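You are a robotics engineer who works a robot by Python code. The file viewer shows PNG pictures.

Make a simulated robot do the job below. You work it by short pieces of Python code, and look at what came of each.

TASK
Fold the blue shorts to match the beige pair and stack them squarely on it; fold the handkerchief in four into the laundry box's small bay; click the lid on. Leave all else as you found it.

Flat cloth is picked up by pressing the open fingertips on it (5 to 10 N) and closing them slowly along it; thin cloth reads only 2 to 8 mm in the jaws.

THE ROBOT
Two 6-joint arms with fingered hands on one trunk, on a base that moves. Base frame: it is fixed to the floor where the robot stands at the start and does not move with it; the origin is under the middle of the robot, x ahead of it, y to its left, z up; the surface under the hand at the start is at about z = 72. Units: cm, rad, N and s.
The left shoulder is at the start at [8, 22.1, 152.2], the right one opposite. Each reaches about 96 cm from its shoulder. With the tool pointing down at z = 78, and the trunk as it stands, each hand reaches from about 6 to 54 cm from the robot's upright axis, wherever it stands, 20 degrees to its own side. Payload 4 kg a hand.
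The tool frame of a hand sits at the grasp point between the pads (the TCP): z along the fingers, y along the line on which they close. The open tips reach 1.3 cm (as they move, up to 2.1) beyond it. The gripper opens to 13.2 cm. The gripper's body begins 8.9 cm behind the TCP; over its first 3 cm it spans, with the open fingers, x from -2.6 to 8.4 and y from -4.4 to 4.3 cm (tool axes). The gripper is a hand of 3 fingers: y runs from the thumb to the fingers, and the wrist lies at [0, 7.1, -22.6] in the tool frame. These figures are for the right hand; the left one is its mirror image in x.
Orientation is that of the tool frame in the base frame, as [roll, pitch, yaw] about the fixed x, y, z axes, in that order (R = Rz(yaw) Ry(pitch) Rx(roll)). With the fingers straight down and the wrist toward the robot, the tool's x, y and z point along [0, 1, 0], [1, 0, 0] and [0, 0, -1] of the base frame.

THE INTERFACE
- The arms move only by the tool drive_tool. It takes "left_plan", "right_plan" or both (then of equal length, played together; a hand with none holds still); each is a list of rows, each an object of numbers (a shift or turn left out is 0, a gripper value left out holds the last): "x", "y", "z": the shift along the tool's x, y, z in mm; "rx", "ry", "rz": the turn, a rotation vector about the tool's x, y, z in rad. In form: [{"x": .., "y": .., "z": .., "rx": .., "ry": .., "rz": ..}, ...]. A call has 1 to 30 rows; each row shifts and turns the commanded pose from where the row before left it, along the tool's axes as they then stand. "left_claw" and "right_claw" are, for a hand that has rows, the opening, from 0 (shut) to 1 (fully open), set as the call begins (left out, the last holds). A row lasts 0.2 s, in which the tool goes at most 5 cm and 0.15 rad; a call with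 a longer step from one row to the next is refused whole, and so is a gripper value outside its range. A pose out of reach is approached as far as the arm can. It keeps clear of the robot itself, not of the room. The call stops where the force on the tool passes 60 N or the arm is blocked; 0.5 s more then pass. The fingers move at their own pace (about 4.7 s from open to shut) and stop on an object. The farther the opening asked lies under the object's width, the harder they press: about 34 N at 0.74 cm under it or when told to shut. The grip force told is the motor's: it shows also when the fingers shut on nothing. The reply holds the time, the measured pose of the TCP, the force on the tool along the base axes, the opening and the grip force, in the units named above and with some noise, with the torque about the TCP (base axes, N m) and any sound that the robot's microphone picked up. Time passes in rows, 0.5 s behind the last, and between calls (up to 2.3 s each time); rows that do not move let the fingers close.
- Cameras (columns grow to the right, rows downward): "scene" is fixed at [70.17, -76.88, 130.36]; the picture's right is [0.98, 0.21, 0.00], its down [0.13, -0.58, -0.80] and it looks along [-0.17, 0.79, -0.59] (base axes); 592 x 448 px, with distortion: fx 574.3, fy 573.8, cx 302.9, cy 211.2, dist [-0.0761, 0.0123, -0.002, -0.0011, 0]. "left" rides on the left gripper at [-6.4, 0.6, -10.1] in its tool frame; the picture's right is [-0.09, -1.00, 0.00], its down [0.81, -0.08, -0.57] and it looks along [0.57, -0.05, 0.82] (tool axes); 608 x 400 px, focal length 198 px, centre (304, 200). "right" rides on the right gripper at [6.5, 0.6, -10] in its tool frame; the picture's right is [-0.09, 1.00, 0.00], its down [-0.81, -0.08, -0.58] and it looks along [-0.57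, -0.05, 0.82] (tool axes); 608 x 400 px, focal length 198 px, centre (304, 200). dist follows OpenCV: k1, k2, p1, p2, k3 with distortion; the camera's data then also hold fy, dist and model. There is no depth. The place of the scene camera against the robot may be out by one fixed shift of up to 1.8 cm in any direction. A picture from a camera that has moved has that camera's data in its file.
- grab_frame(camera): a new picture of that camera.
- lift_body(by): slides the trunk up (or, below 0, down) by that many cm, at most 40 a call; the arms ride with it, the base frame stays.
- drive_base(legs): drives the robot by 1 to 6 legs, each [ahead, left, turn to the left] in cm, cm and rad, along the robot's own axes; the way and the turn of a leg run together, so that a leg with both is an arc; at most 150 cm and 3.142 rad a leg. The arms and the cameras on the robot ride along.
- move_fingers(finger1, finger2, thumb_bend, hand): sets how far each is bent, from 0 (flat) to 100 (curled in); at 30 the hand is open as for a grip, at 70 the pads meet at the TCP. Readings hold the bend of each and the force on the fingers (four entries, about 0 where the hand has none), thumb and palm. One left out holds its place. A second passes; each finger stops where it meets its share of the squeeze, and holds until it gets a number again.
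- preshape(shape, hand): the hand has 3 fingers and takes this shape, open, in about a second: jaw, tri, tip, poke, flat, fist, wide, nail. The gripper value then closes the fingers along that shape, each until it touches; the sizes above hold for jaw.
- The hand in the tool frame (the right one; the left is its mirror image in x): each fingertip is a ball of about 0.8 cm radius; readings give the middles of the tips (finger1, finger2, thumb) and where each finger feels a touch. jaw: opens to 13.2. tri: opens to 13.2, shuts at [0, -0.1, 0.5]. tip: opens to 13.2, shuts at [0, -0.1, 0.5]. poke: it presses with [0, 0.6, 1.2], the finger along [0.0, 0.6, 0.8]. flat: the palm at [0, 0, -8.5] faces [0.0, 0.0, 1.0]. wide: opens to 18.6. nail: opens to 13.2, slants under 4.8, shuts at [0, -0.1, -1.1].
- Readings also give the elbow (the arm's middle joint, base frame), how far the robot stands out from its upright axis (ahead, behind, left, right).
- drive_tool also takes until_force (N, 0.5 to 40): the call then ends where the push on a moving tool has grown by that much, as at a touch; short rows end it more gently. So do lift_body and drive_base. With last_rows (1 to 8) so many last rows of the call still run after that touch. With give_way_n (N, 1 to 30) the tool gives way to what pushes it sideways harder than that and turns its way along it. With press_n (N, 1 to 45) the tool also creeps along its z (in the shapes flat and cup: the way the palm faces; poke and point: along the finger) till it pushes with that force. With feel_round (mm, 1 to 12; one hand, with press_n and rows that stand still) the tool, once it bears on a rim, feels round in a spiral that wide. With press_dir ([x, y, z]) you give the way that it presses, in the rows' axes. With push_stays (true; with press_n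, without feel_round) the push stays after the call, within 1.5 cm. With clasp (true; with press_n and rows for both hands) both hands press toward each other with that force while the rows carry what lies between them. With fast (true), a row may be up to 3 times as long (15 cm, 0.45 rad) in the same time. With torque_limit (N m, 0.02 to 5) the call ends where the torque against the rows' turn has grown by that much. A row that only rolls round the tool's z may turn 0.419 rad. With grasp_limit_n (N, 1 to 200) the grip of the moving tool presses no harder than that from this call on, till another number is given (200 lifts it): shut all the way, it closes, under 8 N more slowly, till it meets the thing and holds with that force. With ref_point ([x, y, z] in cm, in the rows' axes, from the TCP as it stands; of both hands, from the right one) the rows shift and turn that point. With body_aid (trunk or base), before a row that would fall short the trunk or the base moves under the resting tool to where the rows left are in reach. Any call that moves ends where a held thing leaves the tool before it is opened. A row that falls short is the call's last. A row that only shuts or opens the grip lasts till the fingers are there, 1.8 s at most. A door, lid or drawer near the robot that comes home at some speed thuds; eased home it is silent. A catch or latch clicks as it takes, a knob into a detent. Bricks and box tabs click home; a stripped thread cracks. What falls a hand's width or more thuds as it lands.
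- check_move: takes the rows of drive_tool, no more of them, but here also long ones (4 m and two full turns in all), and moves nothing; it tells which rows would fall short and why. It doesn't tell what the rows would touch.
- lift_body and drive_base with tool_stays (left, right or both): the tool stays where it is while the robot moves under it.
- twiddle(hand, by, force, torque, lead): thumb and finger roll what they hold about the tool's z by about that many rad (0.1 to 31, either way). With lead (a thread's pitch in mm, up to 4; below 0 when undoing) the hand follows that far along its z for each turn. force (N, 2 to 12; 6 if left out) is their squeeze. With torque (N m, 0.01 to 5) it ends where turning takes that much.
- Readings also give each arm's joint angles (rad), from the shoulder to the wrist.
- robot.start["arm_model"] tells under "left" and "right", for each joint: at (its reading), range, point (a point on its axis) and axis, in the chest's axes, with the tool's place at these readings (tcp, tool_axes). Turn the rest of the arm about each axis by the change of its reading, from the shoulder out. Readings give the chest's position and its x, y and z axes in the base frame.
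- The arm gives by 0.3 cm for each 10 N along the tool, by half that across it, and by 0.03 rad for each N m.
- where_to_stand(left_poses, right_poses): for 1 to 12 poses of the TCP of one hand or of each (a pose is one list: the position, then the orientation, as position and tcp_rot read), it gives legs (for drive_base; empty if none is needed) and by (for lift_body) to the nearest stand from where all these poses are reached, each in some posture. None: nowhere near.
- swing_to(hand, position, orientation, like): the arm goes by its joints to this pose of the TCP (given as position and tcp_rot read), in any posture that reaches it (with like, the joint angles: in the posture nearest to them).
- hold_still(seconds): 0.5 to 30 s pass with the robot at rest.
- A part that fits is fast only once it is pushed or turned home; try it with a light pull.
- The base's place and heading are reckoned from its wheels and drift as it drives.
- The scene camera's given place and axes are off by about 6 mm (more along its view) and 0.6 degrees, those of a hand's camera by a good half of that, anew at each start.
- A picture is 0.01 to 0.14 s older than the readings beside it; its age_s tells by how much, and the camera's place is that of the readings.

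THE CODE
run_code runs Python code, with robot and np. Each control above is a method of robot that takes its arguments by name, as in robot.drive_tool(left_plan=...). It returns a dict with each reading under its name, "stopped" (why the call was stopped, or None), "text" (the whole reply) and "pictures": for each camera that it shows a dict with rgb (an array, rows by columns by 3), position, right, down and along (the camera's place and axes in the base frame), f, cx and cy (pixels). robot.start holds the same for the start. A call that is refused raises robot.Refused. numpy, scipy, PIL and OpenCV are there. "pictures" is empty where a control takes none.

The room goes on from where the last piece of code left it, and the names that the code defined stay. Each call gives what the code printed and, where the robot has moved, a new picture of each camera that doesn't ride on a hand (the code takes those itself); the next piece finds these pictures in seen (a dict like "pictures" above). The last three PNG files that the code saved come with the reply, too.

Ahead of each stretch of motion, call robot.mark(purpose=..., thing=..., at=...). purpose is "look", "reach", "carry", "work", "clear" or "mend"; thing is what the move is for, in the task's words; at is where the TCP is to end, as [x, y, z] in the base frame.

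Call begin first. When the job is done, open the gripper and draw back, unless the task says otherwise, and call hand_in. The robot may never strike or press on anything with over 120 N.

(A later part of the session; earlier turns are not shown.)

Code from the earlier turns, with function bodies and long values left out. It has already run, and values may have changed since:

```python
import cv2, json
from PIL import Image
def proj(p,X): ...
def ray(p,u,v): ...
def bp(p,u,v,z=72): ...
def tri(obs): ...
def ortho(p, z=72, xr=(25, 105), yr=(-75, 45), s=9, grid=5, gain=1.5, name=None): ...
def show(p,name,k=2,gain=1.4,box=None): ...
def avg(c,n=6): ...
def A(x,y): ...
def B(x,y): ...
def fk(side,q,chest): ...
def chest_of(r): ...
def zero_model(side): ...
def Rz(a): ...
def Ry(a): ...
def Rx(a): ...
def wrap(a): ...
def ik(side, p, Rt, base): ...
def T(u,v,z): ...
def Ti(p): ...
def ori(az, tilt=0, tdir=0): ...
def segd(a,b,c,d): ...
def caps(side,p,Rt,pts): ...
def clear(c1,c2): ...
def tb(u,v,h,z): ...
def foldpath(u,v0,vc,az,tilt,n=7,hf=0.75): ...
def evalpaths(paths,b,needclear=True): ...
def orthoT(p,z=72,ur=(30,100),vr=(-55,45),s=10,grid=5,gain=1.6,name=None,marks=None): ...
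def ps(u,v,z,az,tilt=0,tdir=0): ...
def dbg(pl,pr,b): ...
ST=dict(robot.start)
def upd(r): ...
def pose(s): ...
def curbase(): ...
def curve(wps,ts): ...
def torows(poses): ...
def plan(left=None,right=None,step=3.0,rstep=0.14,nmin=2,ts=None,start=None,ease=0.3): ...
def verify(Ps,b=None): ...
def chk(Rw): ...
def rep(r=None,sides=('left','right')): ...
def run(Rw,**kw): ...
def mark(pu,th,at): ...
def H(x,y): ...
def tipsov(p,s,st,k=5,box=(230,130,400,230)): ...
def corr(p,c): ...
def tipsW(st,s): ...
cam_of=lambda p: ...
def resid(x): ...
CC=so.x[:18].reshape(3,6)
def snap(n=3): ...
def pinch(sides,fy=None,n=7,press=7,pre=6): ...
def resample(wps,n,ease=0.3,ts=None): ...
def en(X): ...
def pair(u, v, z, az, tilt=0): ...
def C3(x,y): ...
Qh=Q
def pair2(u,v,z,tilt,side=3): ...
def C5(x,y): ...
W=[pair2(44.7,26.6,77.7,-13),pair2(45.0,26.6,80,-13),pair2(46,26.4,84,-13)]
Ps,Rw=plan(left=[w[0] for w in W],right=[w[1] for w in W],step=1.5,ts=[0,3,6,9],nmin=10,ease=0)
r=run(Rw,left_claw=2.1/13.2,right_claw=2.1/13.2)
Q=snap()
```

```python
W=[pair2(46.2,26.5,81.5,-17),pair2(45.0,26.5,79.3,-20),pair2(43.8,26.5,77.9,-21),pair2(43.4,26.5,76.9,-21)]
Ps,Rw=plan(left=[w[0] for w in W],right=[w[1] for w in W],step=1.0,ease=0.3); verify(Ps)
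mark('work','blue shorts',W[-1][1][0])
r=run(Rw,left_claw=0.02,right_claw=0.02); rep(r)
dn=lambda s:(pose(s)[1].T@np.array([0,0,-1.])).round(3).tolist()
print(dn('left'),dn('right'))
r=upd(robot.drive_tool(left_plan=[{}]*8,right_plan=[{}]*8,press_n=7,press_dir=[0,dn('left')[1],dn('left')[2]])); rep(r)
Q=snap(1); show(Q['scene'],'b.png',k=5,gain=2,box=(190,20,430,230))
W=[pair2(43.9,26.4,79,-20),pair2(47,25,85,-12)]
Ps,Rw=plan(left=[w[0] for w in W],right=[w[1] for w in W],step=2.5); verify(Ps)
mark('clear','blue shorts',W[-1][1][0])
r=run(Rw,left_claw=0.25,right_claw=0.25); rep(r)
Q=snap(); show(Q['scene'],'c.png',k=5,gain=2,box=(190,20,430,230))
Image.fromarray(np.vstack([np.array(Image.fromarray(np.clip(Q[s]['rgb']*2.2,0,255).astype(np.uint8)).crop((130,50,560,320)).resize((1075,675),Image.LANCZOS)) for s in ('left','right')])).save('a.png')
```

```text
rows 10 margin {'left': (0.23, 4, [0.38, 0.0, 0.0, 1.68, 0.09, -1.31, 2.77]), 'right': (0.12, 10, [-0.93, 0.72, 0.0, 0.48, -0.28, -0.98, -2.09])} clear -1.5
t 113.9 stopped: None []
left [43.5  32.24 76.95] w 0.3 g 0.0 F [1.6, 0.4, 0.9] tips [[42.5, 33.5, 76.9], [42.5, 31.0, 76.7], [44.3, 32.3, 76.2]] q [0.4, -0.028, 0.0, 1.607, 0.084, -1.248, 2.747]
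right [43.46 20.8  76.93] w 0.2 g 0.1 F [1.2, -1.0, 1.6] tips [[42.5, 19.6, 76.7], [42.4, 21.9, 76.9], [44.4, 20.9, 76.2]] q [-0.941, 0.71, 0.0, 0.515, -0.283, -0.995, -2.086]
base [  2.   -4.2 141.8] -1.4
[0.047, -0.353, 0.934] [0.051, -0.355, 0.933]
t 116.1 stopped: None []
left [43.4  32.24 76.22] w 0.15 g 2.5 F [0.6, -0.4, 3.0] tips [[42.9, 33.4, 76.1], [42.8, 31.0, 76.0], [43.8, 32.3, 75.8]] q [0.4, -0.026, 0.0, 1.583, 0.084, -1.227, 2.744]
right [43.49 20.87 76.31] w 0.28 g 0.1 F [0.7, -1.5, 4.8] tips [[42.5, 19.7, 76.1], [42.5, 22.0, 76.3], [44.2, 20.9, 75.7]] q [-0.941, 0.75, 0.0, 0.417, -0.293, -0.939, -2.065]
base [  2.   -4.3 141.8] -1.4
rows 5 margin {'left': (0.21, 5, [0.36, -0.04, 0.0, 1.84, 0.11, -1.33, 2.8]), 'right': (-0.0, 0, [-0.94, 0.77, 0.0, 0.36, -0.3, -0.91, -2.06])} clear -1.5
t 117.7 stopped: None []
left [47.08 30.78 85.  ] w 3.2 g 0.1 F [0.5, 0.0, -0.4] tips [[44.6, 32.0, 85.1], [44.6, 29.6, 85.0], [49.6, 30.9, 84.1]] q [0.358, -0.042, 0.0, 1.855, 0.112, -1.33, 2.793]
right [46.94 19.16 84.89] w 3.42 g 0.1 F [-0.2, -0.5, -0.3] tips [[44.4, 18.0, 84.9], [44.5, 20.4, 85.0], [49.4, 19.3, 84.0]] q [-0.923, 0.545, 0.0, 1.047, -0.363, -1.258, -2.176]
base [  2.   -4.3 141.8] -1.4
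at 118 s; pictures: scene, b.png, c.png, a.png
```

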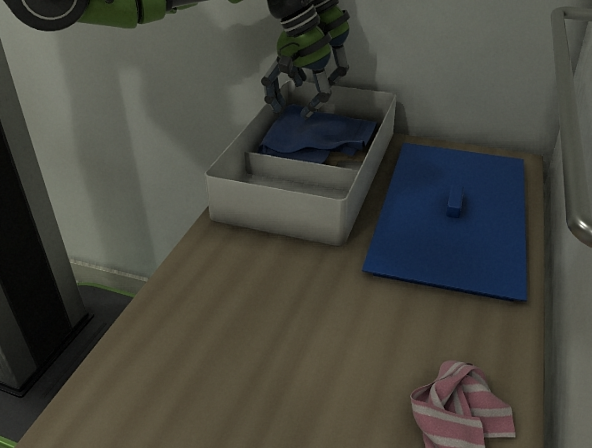

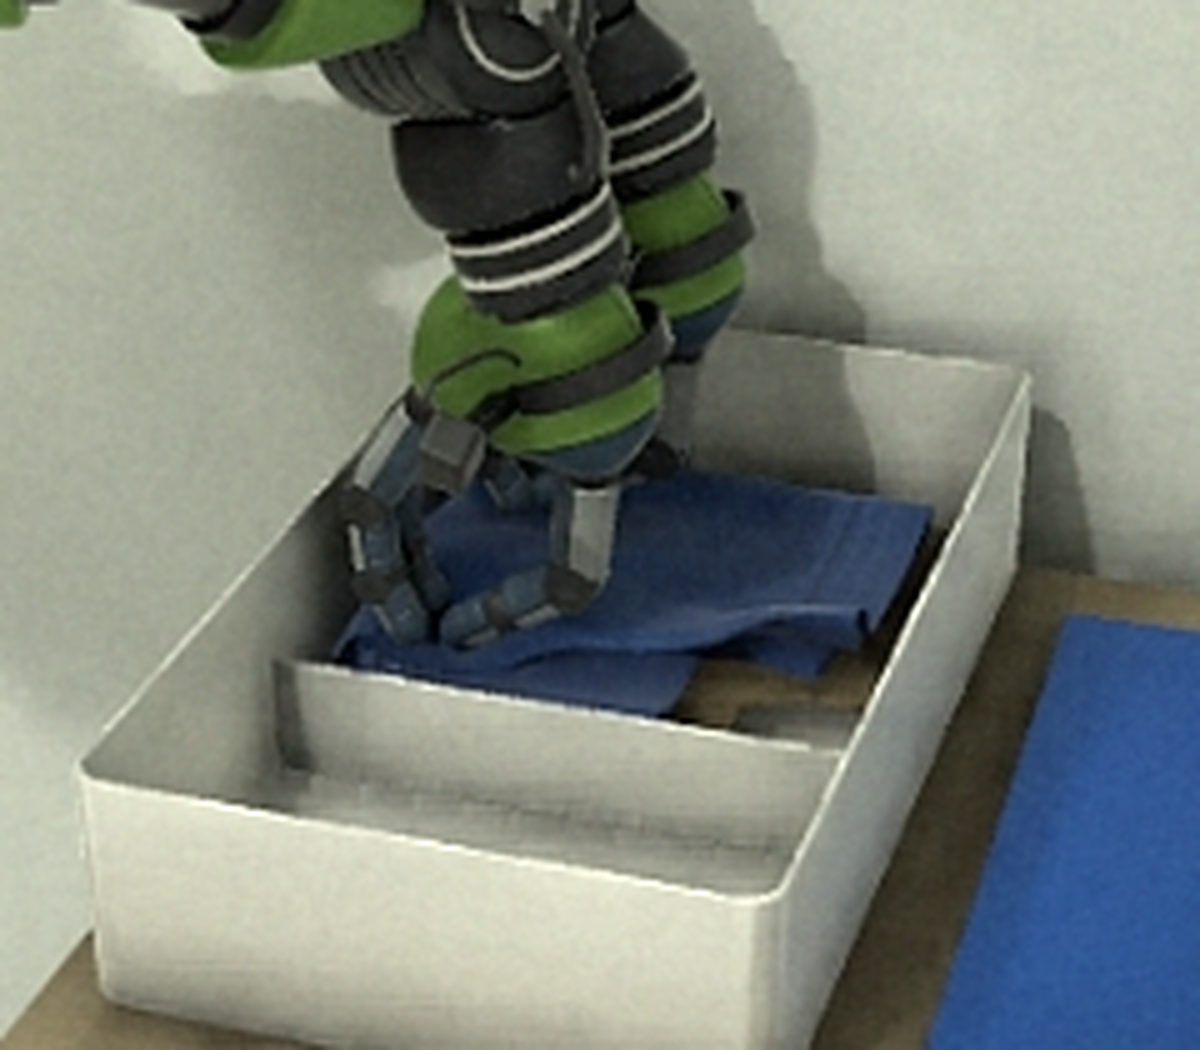

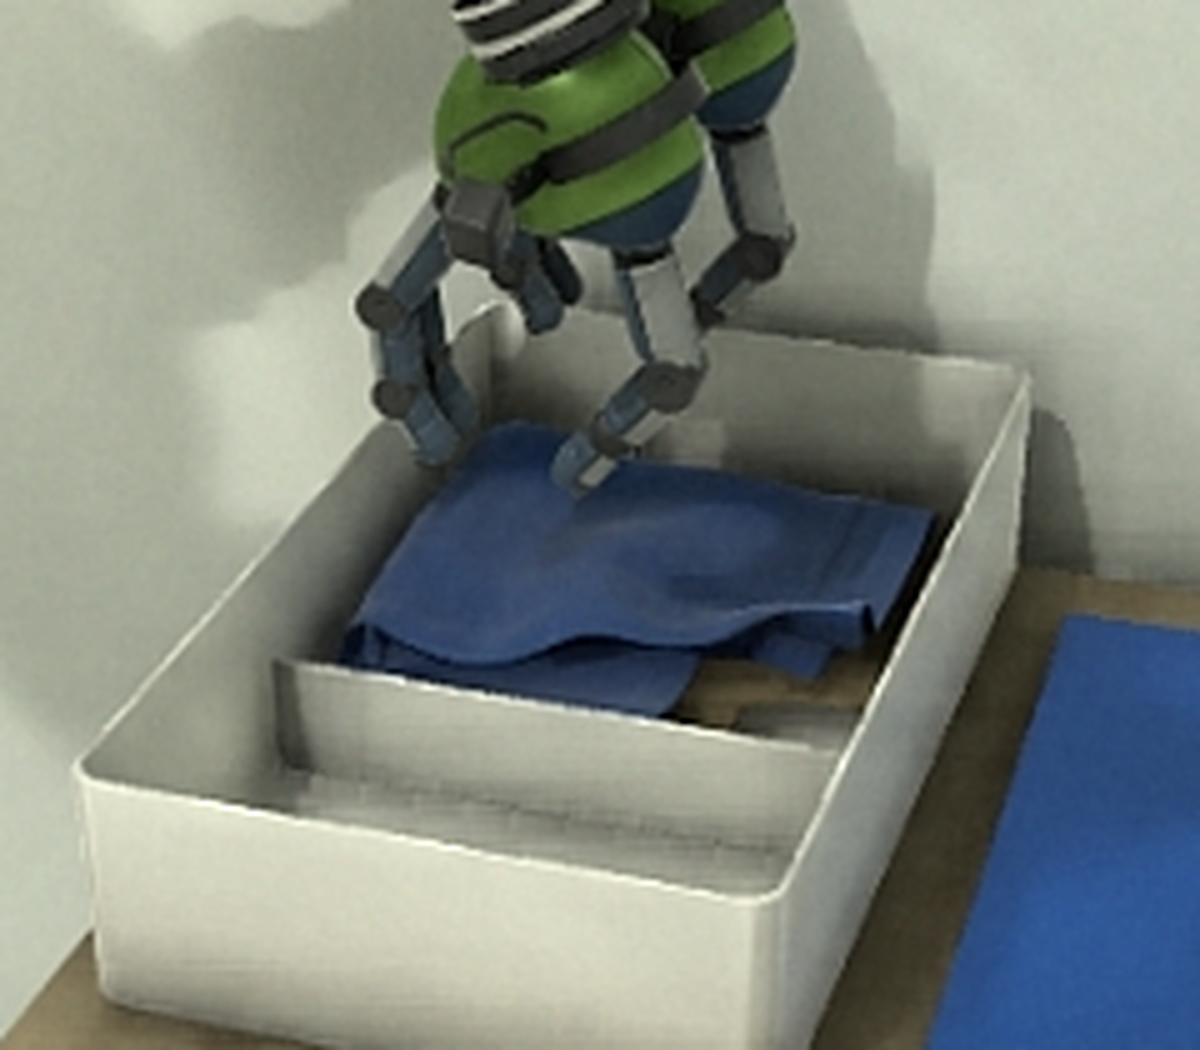

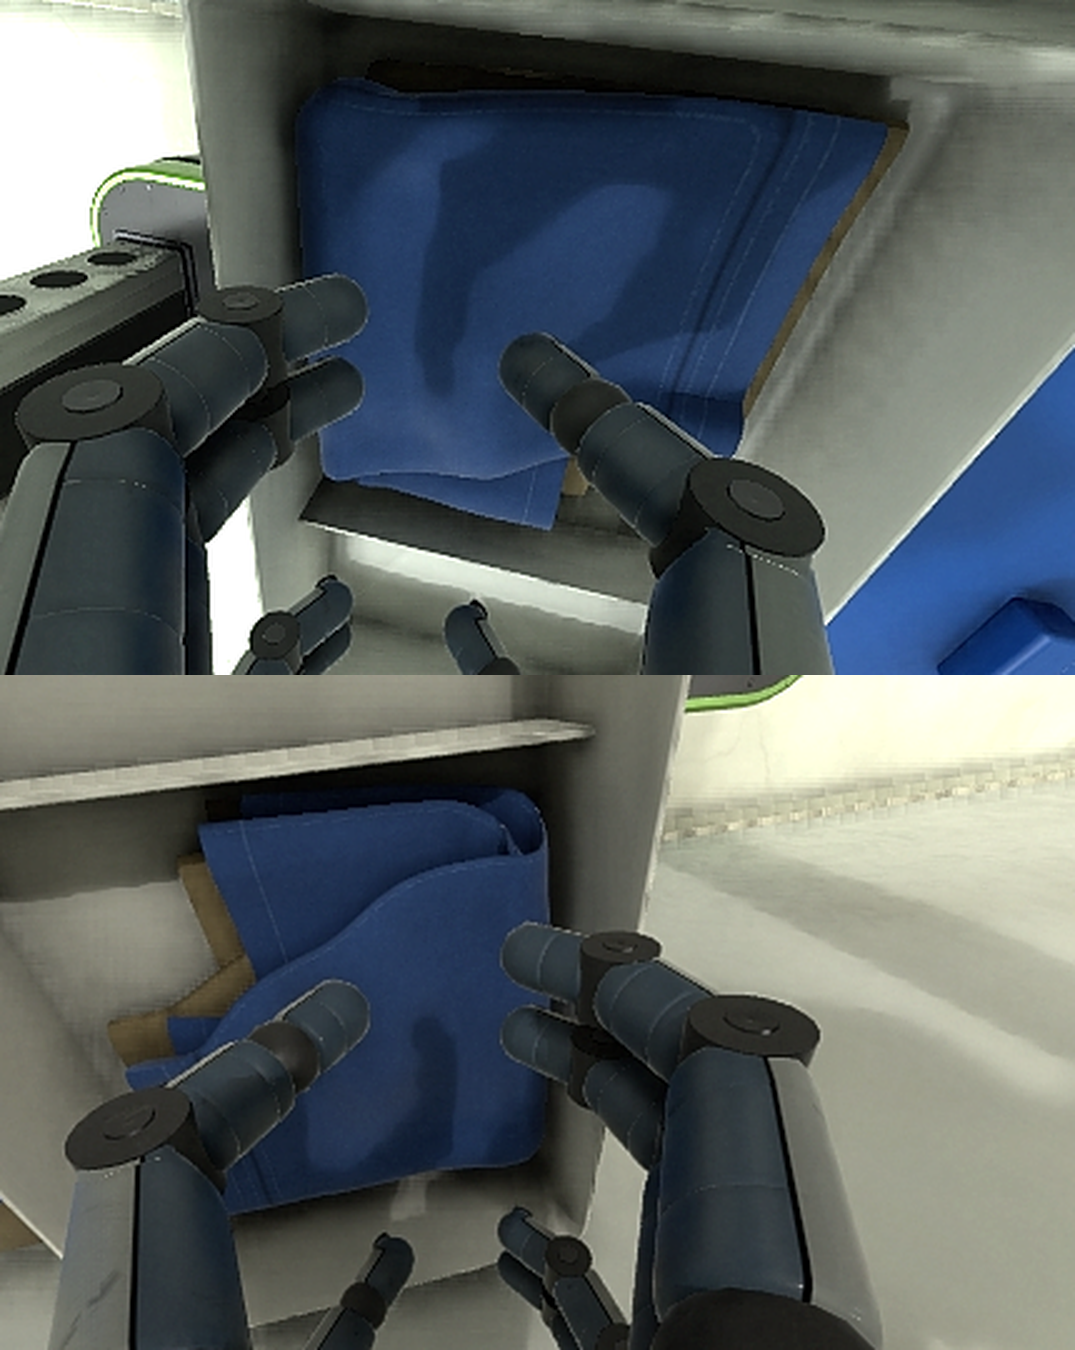

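```python
Qstack=Q
a=np.array(Image.fromarray(np.clip(Qh['left']['rgb']*1.6,0,255).astype(np.uint8)).crop((370,30,460,170)).resize((720,1120),Image.LANCZOS))
b=np.array(Image.fromarray(np.clip(Qh['right']['rgb']*1.7,0,255).astype(np.uint8)).crop((180,110,255,215)).resize((800,1120),Image.LANCZOS))
Image.fromarray(np.hstack([a,b])).save('a.png')
Sv=corr(avg('scene',10),CC[2]); show(Sv,'b.png',k=10,gain=2,box=(400,350,525,448))
Image.fromarray(np.hstack([orthoT(p,z=73.5,ur=(70,96),vr=(-50,-16),s=14,grid=2,gain=1.7) for p in (Qh['left'],Qh['right'],Sv)])).save('c.png')
```

```text
at 118 s; pictures: a.png, b.png, c.png
```

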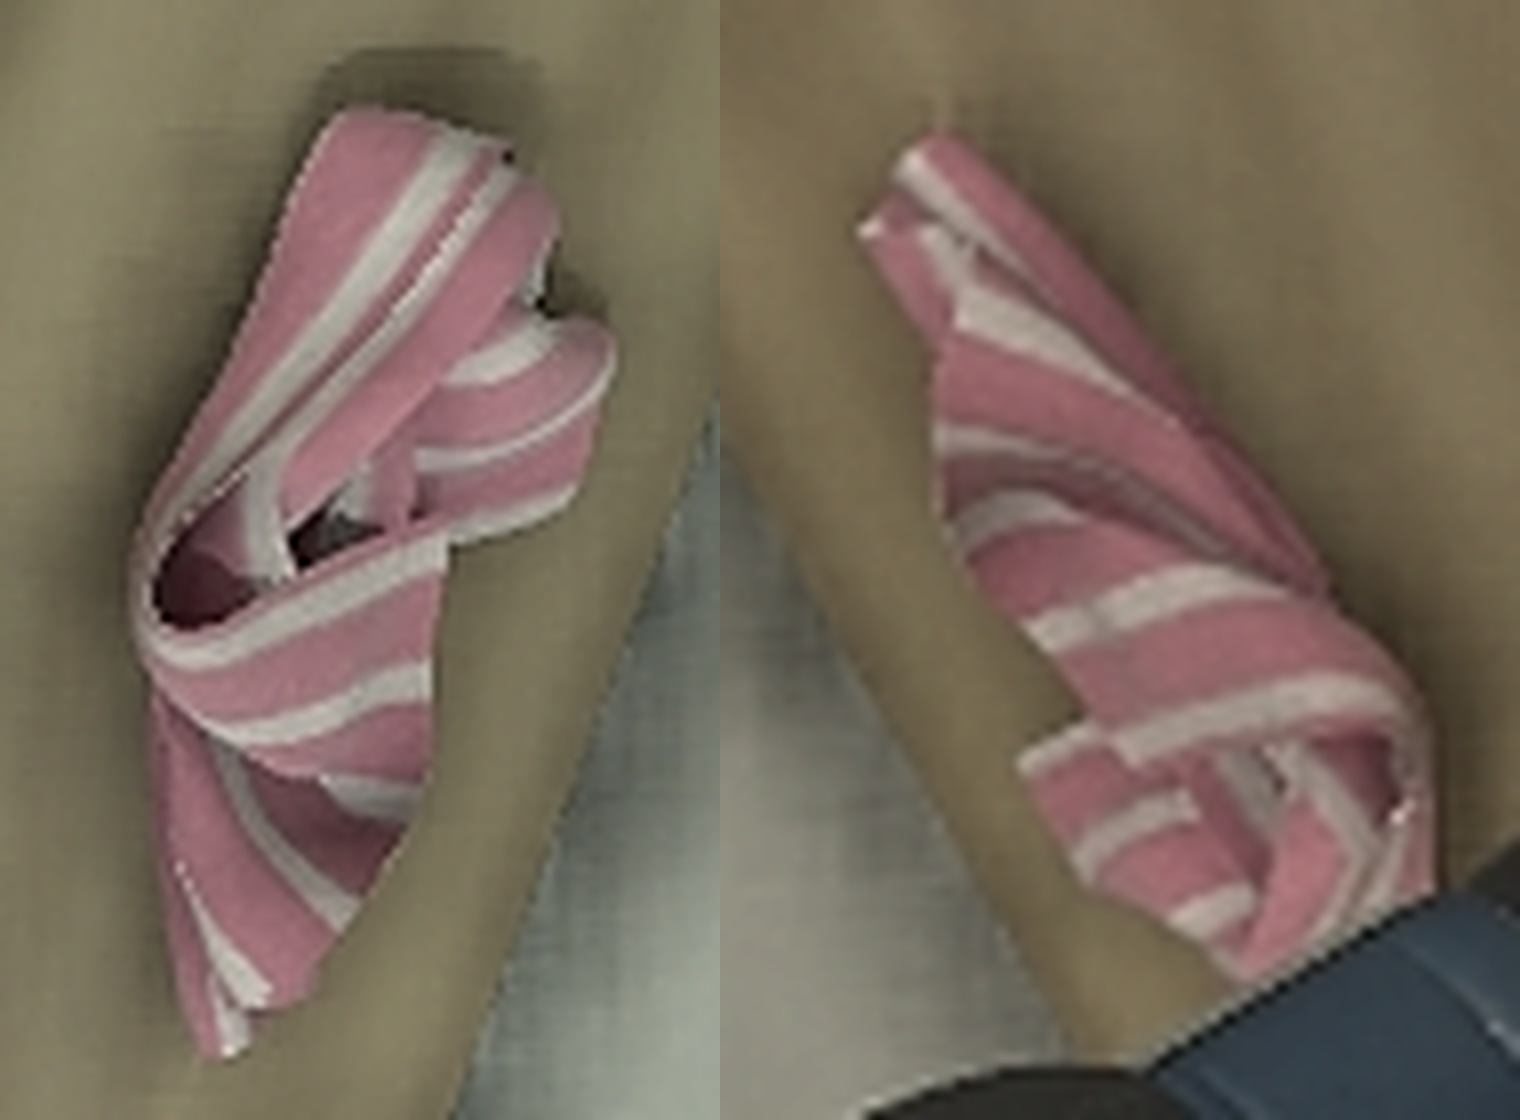

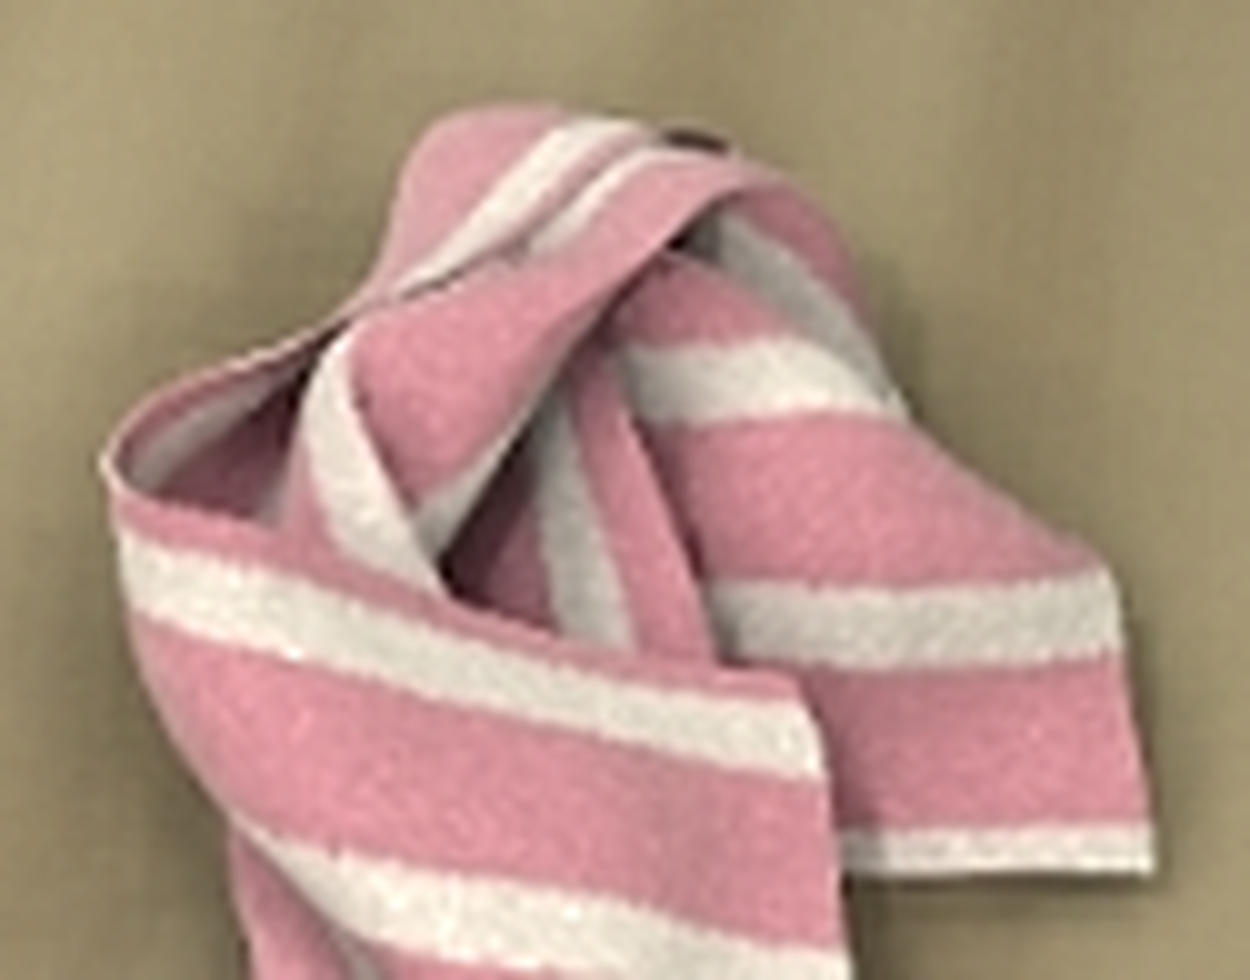

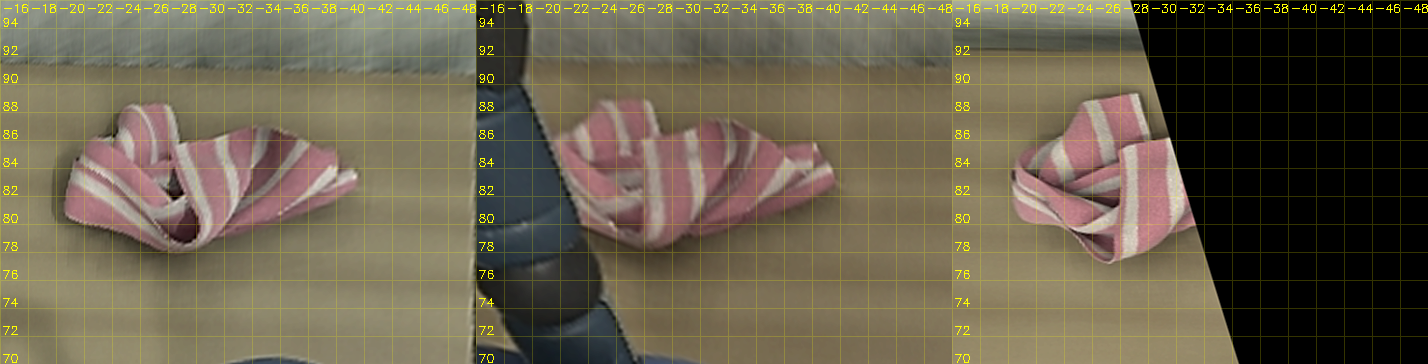

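```python
def LC(x,y): return (Qh['left'],370+x/8-.5,30+y/8-.5)
def RC(x,y): return (Qh['right'],180+(x-720)/10.667-.5,110+y/10.667-.5)
def SC(x,y): return (Sv,400+x/10-.5,350+y/10-.5)
for nm,o in [('C1',[LC(449,530),RC(1132,775),SC(795,675)]),('C2',[LC(577,495),RC(1018,772),SC(1155,868)]),('stripe2 end',[LC(431,682),RC(1035,635),SC(850,968)]),('loop',[LC(150,610),SC(108,470)]),('tip',[LC(232,1052),RC(905,160)]),('far hump',[LC(505,155),SC(690,138)])]:
    X,e=tri(o); print(nm,Ti(X),e)
X,e=tri([(Qh['right'],*H(75,592)),(Sv,583,228)]); print('rail bend',Ti(X),e)
show(Sv,'b.png',k=4,gain=2,box=(500,0,592,270))
print(Ti(Qh['right']['position']),[Ti(ray(Qh['right'],*H(*uv))) for uv in [(120,618),(290,705)]],Ti(Sv['position']),[Ti(ray(Sv,*uv)) for uv in [(559,30),(572,200)]])
def line_plane(p,uvs): 
    n=np.cross(*[Ti(ray(p,*uv)) for uv in uvs]); n/=np.linalg.norm(n); return n,n@Ti(p['position'])
n1,d1=line_plane(Qh['right'],[H(120,618),H(290,705)]); n2,d2=line_plane(Sv,[(560,30),(574,200)])
for v in (-30,0): print(v,np.linalg.solve([n1,n2,[0,1,0]],[d1,d2,v]))
```

```text
C1 [ 85.176 -28.269  74.391] [array([ 0.8, -0.3]), array([ 0.3, -1. ]), array([ 0.1, -1.4])]
C2 [ 89.632 -27.994  72.373] [array([ 0.8, -0.6]), array([ 0. , -1.7]), array([ 0.4, -2.8])]
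stripe2 end [ 86.077 -31.667  74.023] [array([ 0.8, -0.2]), array([ 0.3, -0.6]), array([-0.2, -0.7])]
loop [ 77.325 -29.207  76.046] [array([0., 0.]), array([0., 0.])]
tip [ 83.6   -41.302  73.768] [array([1. , 0.3]), array([ 1.2, -0.2])]
far hump [ 83.378 -21.553  75.053] [array([-1. ,  0.6]), array([ 1. , -0.6])]
rail bend [ 87.157 -33.203 105.49 ] [array([ 0.5, -1.3]), array([ 0.3, -1.6])]
[ 54.734 -46.565 112.685] [array([ 0.879,  0.436, -0.192]), array([ 0.724,  0.669, -0.167])] [ 77.694 -69.774 130.432] [array([ 0.114,  0.95 , -0.292]), array([ 0.185,  0.833, -0.522])]
-30 [ 86.638 -30.    105.692]
0 [ 87.625   0.    104.598]
at 118 s; pictures: b.png
```

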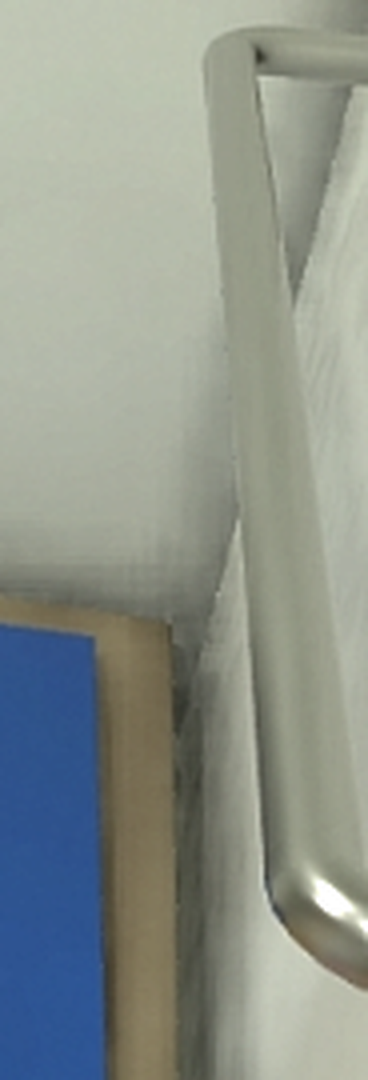

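```python
b=curbase()
for bz in (118,122,126,130):
    print(bz); dbg([ps(55,-3,88,80,35,160)]*3,[ps(72,-22,86,110,25,180),ps(82,-28.5,81,90,25,180),ps(83.7,-28.9,74.8,90,25,180)],(b[0],b[1],b[2],bz))
print(); dbg([ps(55,-3,88,80,35,160)],[ps(72,-22,86,110,25,180)],b)
```

```text
118
0 l [-0.24  0.18  2.27  0.75 -1.7   1.84] m0.30 E[20. 15. 82.] r [-0.24  0.54  1.67 -0.78 -1.63 -1.84] m0.38 E[ 31. -22.  88.] cl 7.0
1 l [-0.24  0.18  2.27  0.75 -1.7   1.84] m0.30 E[20. 15. 82.] r [-0.1   0.81  1.07 -0.73 -1.52 -1.43] m0.49 E[ 39. -24.  95.] cl 12.7
2 l [-0.24  0.18  2.27  0.75 -1.7   1.84] m0.30 E[20. 15. 82.] r [-0.1   0.85  0.8  -0.75 -1.35 -1.28] m0.43 E[ 40. -24.  96.] cl 13.1
122
0 l [-0.24  0.11  2.22  0.74 -1.61  1.75] m0.35 E[18. 16. 85.] r [-0.24  0.49  1.62 -0.78 -1.56 -1.77] m0.45 E[ 30. -22.  91.] cl 7.2
1 l [-0.24  0.11  2.22  0.74 -1.61  1.75] m0.35 E[18. 16. 85.] r [-0.1   0.79  0.99 -0.74 -1.44 -1.36] m0.56 E[ 38. -24.  98.] cl 12.7
2 l [-0.24  0.11  2.22  0.74 -1.61  1.75] m0.35 E[18. 16. 85.] r [-0.1   0.87  0.64 -0.78 -1.25 -1.18] m0.28 E[ 40. -24. 101.] cl 13.0
126
0 l [-0.24  0.04  2.16  0.74 -1.52  1.67] m0.41 E[15. 16. 89.] r [-0.24  0.45  1.57 -0.78 -1.49 -1.7 ] m0.52 E[ 29. -22.  94.] cl 7.4
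1 l [-0.24  0.04  2.16  0.74 -1.52  1.67] m0.41 E[15. 16. 89.] r [-0.1   0.78  0.88 -0.75 -1.36 -1.28] m0.52 E[ 38. -24. 102.] cl 13.0
2 l [-0.24  0.04  2.16  0.74 -1.52  1.67] m0.41 E[15. 16. 89.] r out 
130
0 l [-0.24 -0.01  2.08  0.75 -1.43  1.58] m0.48 E[14. 17. 92.] r [-0.24  0.42  1.49 -0.79 -1.41 -1.63] m0.59 E[ 28. -23.  97.] cl 7.4
1 l [-0.24 -0.01  2.08  0.75 -1.43  1.58] m0.48 E[14. 17. 92.] r [-0.1   0.8   0.74 -0.77 -1.27 -1.19] m0.37 E[ 39. -24. 107.] cl 13.7
2 l [-0.24 -0.01  2.08  0.75 -1.43  1.58] m0.48 E[14. 17. 92.] r out 

0 l [-0.24 -0.08  1.81  0.82 -1.18  1.33] m0.76 E[ 11.  17. 104.] r [-0.24  0.4   1.19 -0.86 -1.19 -1.38] m0.82 E[ 27. -23. 109.] cl 7.4
at 118 s; pictures: none, as the robot has not moved
```

```python
Lw=[ps(48.5,26,88,165,3,0),ps(52,12,89,125,20,170),ps(55,0,89,85,35,160)]
Rr=[ps(52,9,88,165,0,180),ps(63,-10,88,135,15,180),ps(74,-24,86,105,25,180)]
Ps,Rw=plan(left=Lw,right=Rr,step=3.5,ease=0.5); verify(Ps); chk(Rw)
mark('reach','handkerchief',Rr[-1][0])
r=run(Rw,left_claw=0.4,right_claw=0.25); rep(r)
r=upd(robot.lift_body(by=-20,tool_stays='both')); rep(r)
Q3=snap(2)
Ps,Rw=plan(right=[ps(81.8,-28.5,80.5,90,25,180)],step=2.5,ease=0.6); verify(Ps)
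mark('reach','handkerchief',Ps['right'][-1][0])
r=run(Rw); rep(r)
Q=snap(); show(Q3['right'],'a.png',gain=1.7); show(Q['right'],'b.png',gain=1.7); show(Q['left'],'c.png',gain=1.7)
```

```text
rows 20 margin {'left': (0.21, 0, [0.35, -0.04, 0.0, 1.84, 0.11, -1.32, 2.8]), 'right': (0.61, 6, [-0.81, 0.37, 0.0, 1.38, -0.62, -1.39, -2.06])} clear -1.5
every row is in reach
left fingertips at the last pose, as now bent (base frame): [[56.6, -3.3, 88.8], [54.6, -3.0, 87.5], [54.4, -8.0, 89.0]]
right fingertips at the last pose, as now bent (base frame): [[70.1, -28.8, 84.7], [72.3, -28.5, 85.7], [71.9, -33.7, 85.8]]
t 122.9 stopped: None []
left [55.08  0.01 88.96] w 5.2 g 0.1 F [-1.4, -0.3, -1.0] tips [[56.8, 3.2, 88.8], [54.8, 3.3, 87.4], [54.9, -3.5, 89.2]] q [-0.155, -0.113, 0.0, 1.864, 0.864, -1.199, 1.344]
right [ 74.   -24.03  85.91] w 3.42 g 0.0 F [1.5, 1.8, -0.7] tips [[72.6, -21.9, 84.7], [74.7, -21.4, 85.7], [74.8, -26.6, 85.9]] q [-0.199, 0.459, 0.0, 1.103, -0.84, -1.196, -1.328]
base [  2.1  -4.5 141.8] -1.4
t 126.6 stopped: None []
left [55.06  0.01 88.98] w 5.2 g 0.1 F [-0.9, -0.8, -0.5] tips [[56.8, 3.2, 88.8], [54.8, 3.3, 87.4], [54.9, -3.5, 89.2]] q [-0.155, 0.086, 0.0, 2.274, 0.789, -1.618, 1.794]
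right [ 74.   -24.    85.92] w 3.42 g 0.0 F [1.4, 1.4, -0.5] tips [[72.6, -21.9, 84.7], [74.7, -21.3, 85.7], [74.8, -26.5, 85.9]] q [-0.201, 0.546, 0.0, 1.552, -0.764, -1.573, -1.717]
base [  2.1  -4.5 122. ] -1.4
rows 6 margin {'right': (0.44, 0, [-0.2, 0.55, 0.0, 1.54, -0.76, -1.57, -1.71])} clear 11.9
t 128.4 stopped: None []
left [55.05  0.   88.97] w 5.2 g 0.0 F [-0.6, -0.7, -0.8] tips [[56.8, 3.2, 88.8], [54.8, 3.2, 87.4], [54.9, -3.5, 89.2]] q [-0.157, 0.086, 0.0, 2.274, 0.789, -1.618, 1.794]
right [ 81.84 -28.58  80.48] w 3.42 g 0.0 F [1.4, 1.3, -0.6] tips [[81.0, -26.1, 79.5], [83.2, -26.2, 80.6], [82.0, -31.2, 80.2]] q [-0.106, 0.768, 0.0, 1.016, -0.735, -1.452, -1.36]
base [  2.1  -4.5 122. ] -1.4
at 128 s; pictures: scene, a.png, b.png, c.png
```

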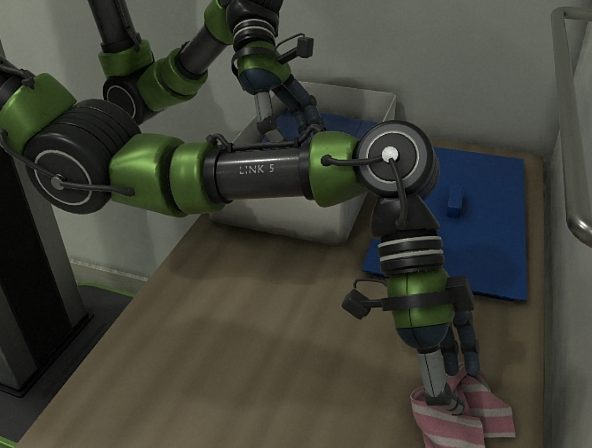

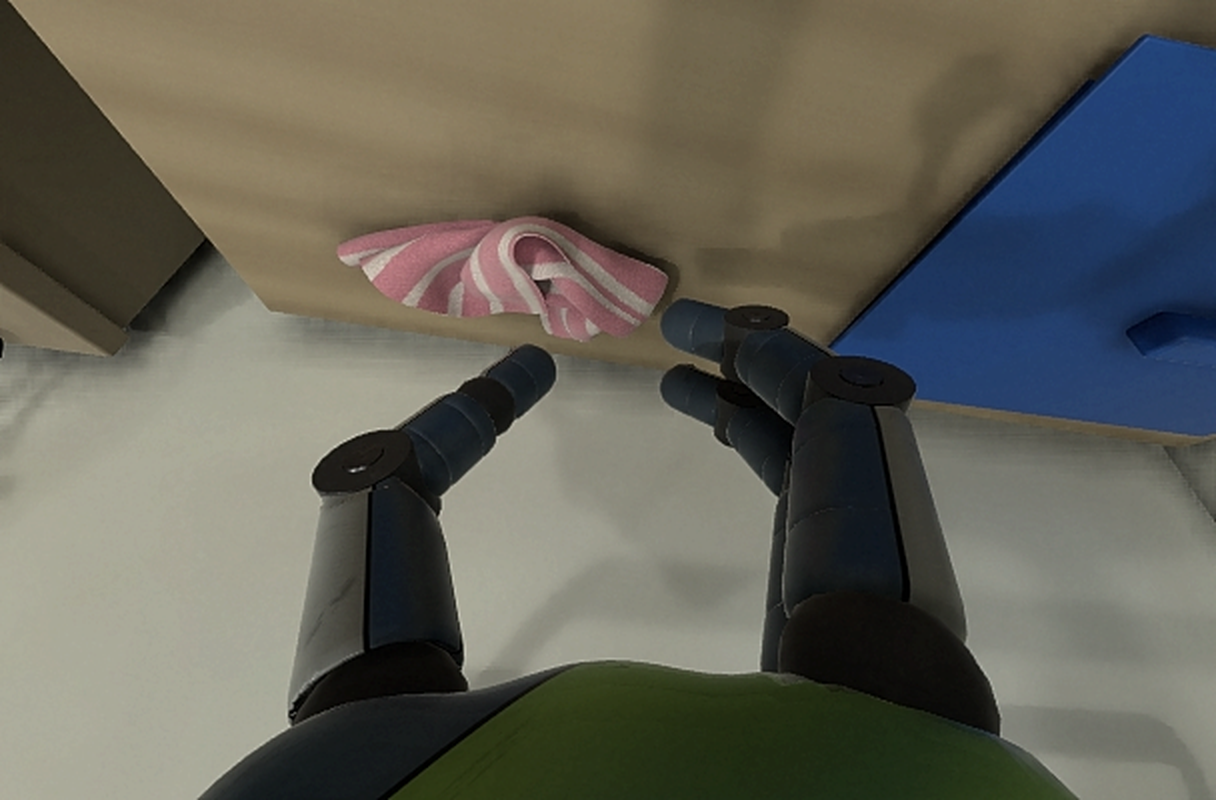

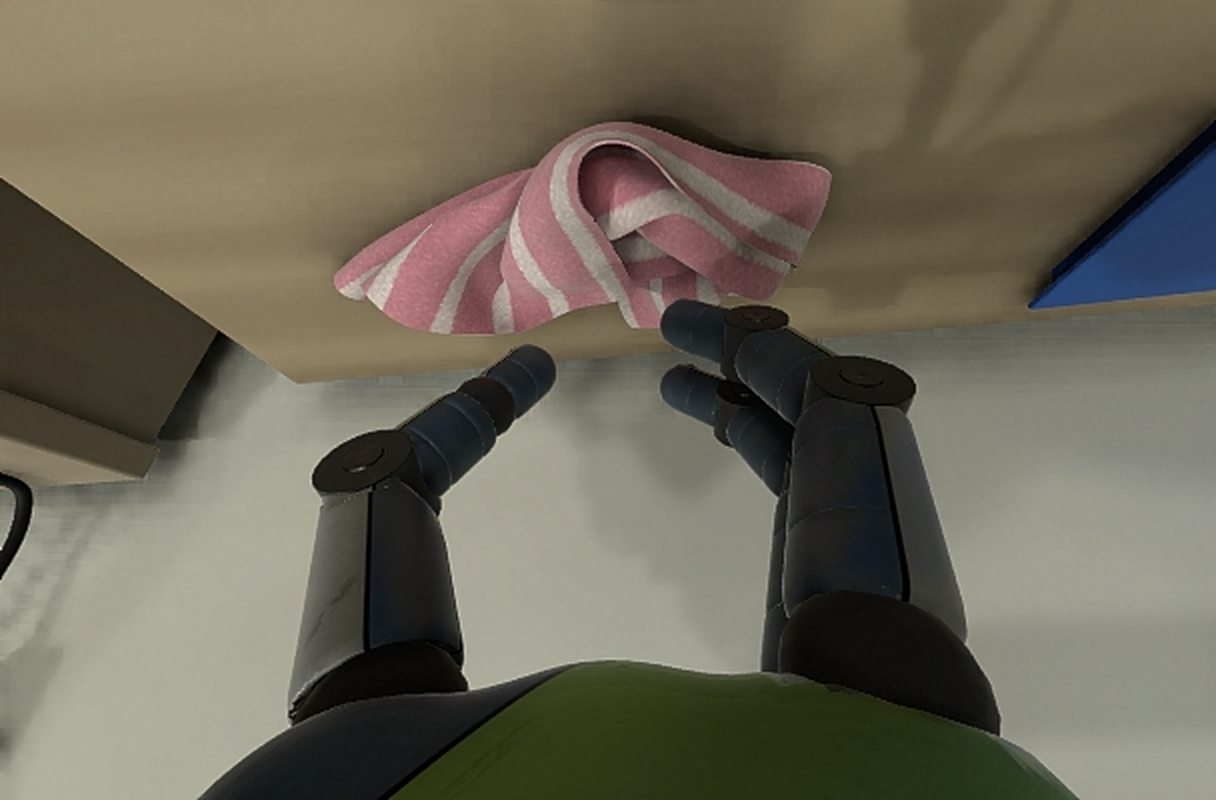

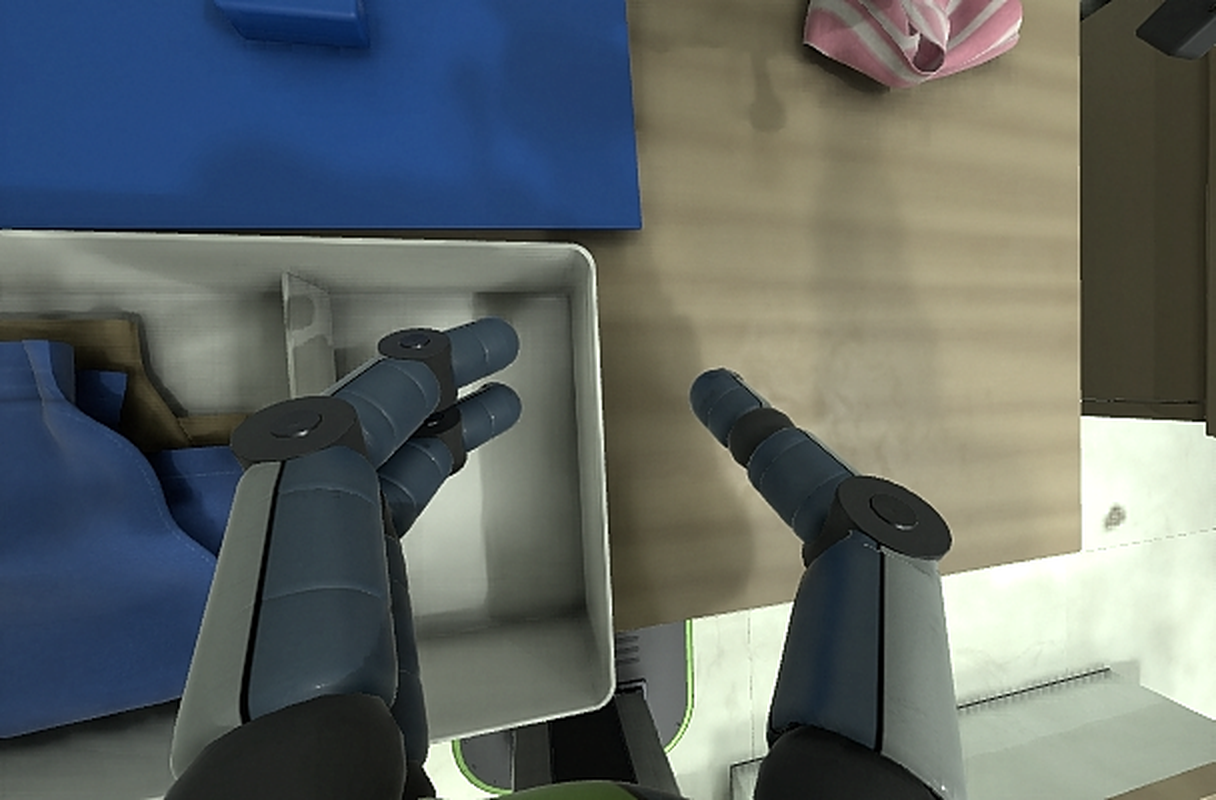

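```python
show(Q['right'],'a.png',k=8,gain=1.6,box=(240,50,420,180)); show(Q3['right'],'b.png',k=12,gain=1.6,box=(225,95,345,180))
# drift: lid corners seen by the hand cameras now and by the scene camera
print('lid near -v',Ti(bp(Q['left'],*H(642,229),73.2)),Ti(bp(Q3['right'],*H(1147,35),73.2)),Ti(bp(Sv,*H(725,541),73.2)))
print('lid far -v',Ti(bp(Q['right'],*H(1029,307),73.2)),Ti(bp(Q3['right'],*H(830,347),73.2)),Ti(bp(Sv,*H(1055,600),73.2)))
im=np.array(Image.fromarray(np.clip(Q['scene']['rgb']*1.8,0,255).astype(np.uint8)).crop((400,320,520,448)).resize((960,1024),Image.LANCZOS))
p,Rm=pose('right')
for t in ST['right_fingertips']:
    uv=(proj(Q['scene'],p+Rm@np.array(t))-[400,320]+.5)*8; d=np.linalg.norm(p-Q['scene']['position']); cv2.circle(im,tuple(int(x) for x in uv),int(8*574*.8/d),(255,0,0),1)
Image.fromarray(im).save('c.png')
```

```text
lid near -v [66.481 -6.406 73.2  ] [66.453 -6.66  73.2  ] [66.799 -7.171 73.2  ]
lid far -v [89.594 -5.911 73.2  ] [84.832 -6.238 73.2  ] [90.433 -6.24  73.2  ]
at 128 s; pictures: a.png, b.png, c.png
```

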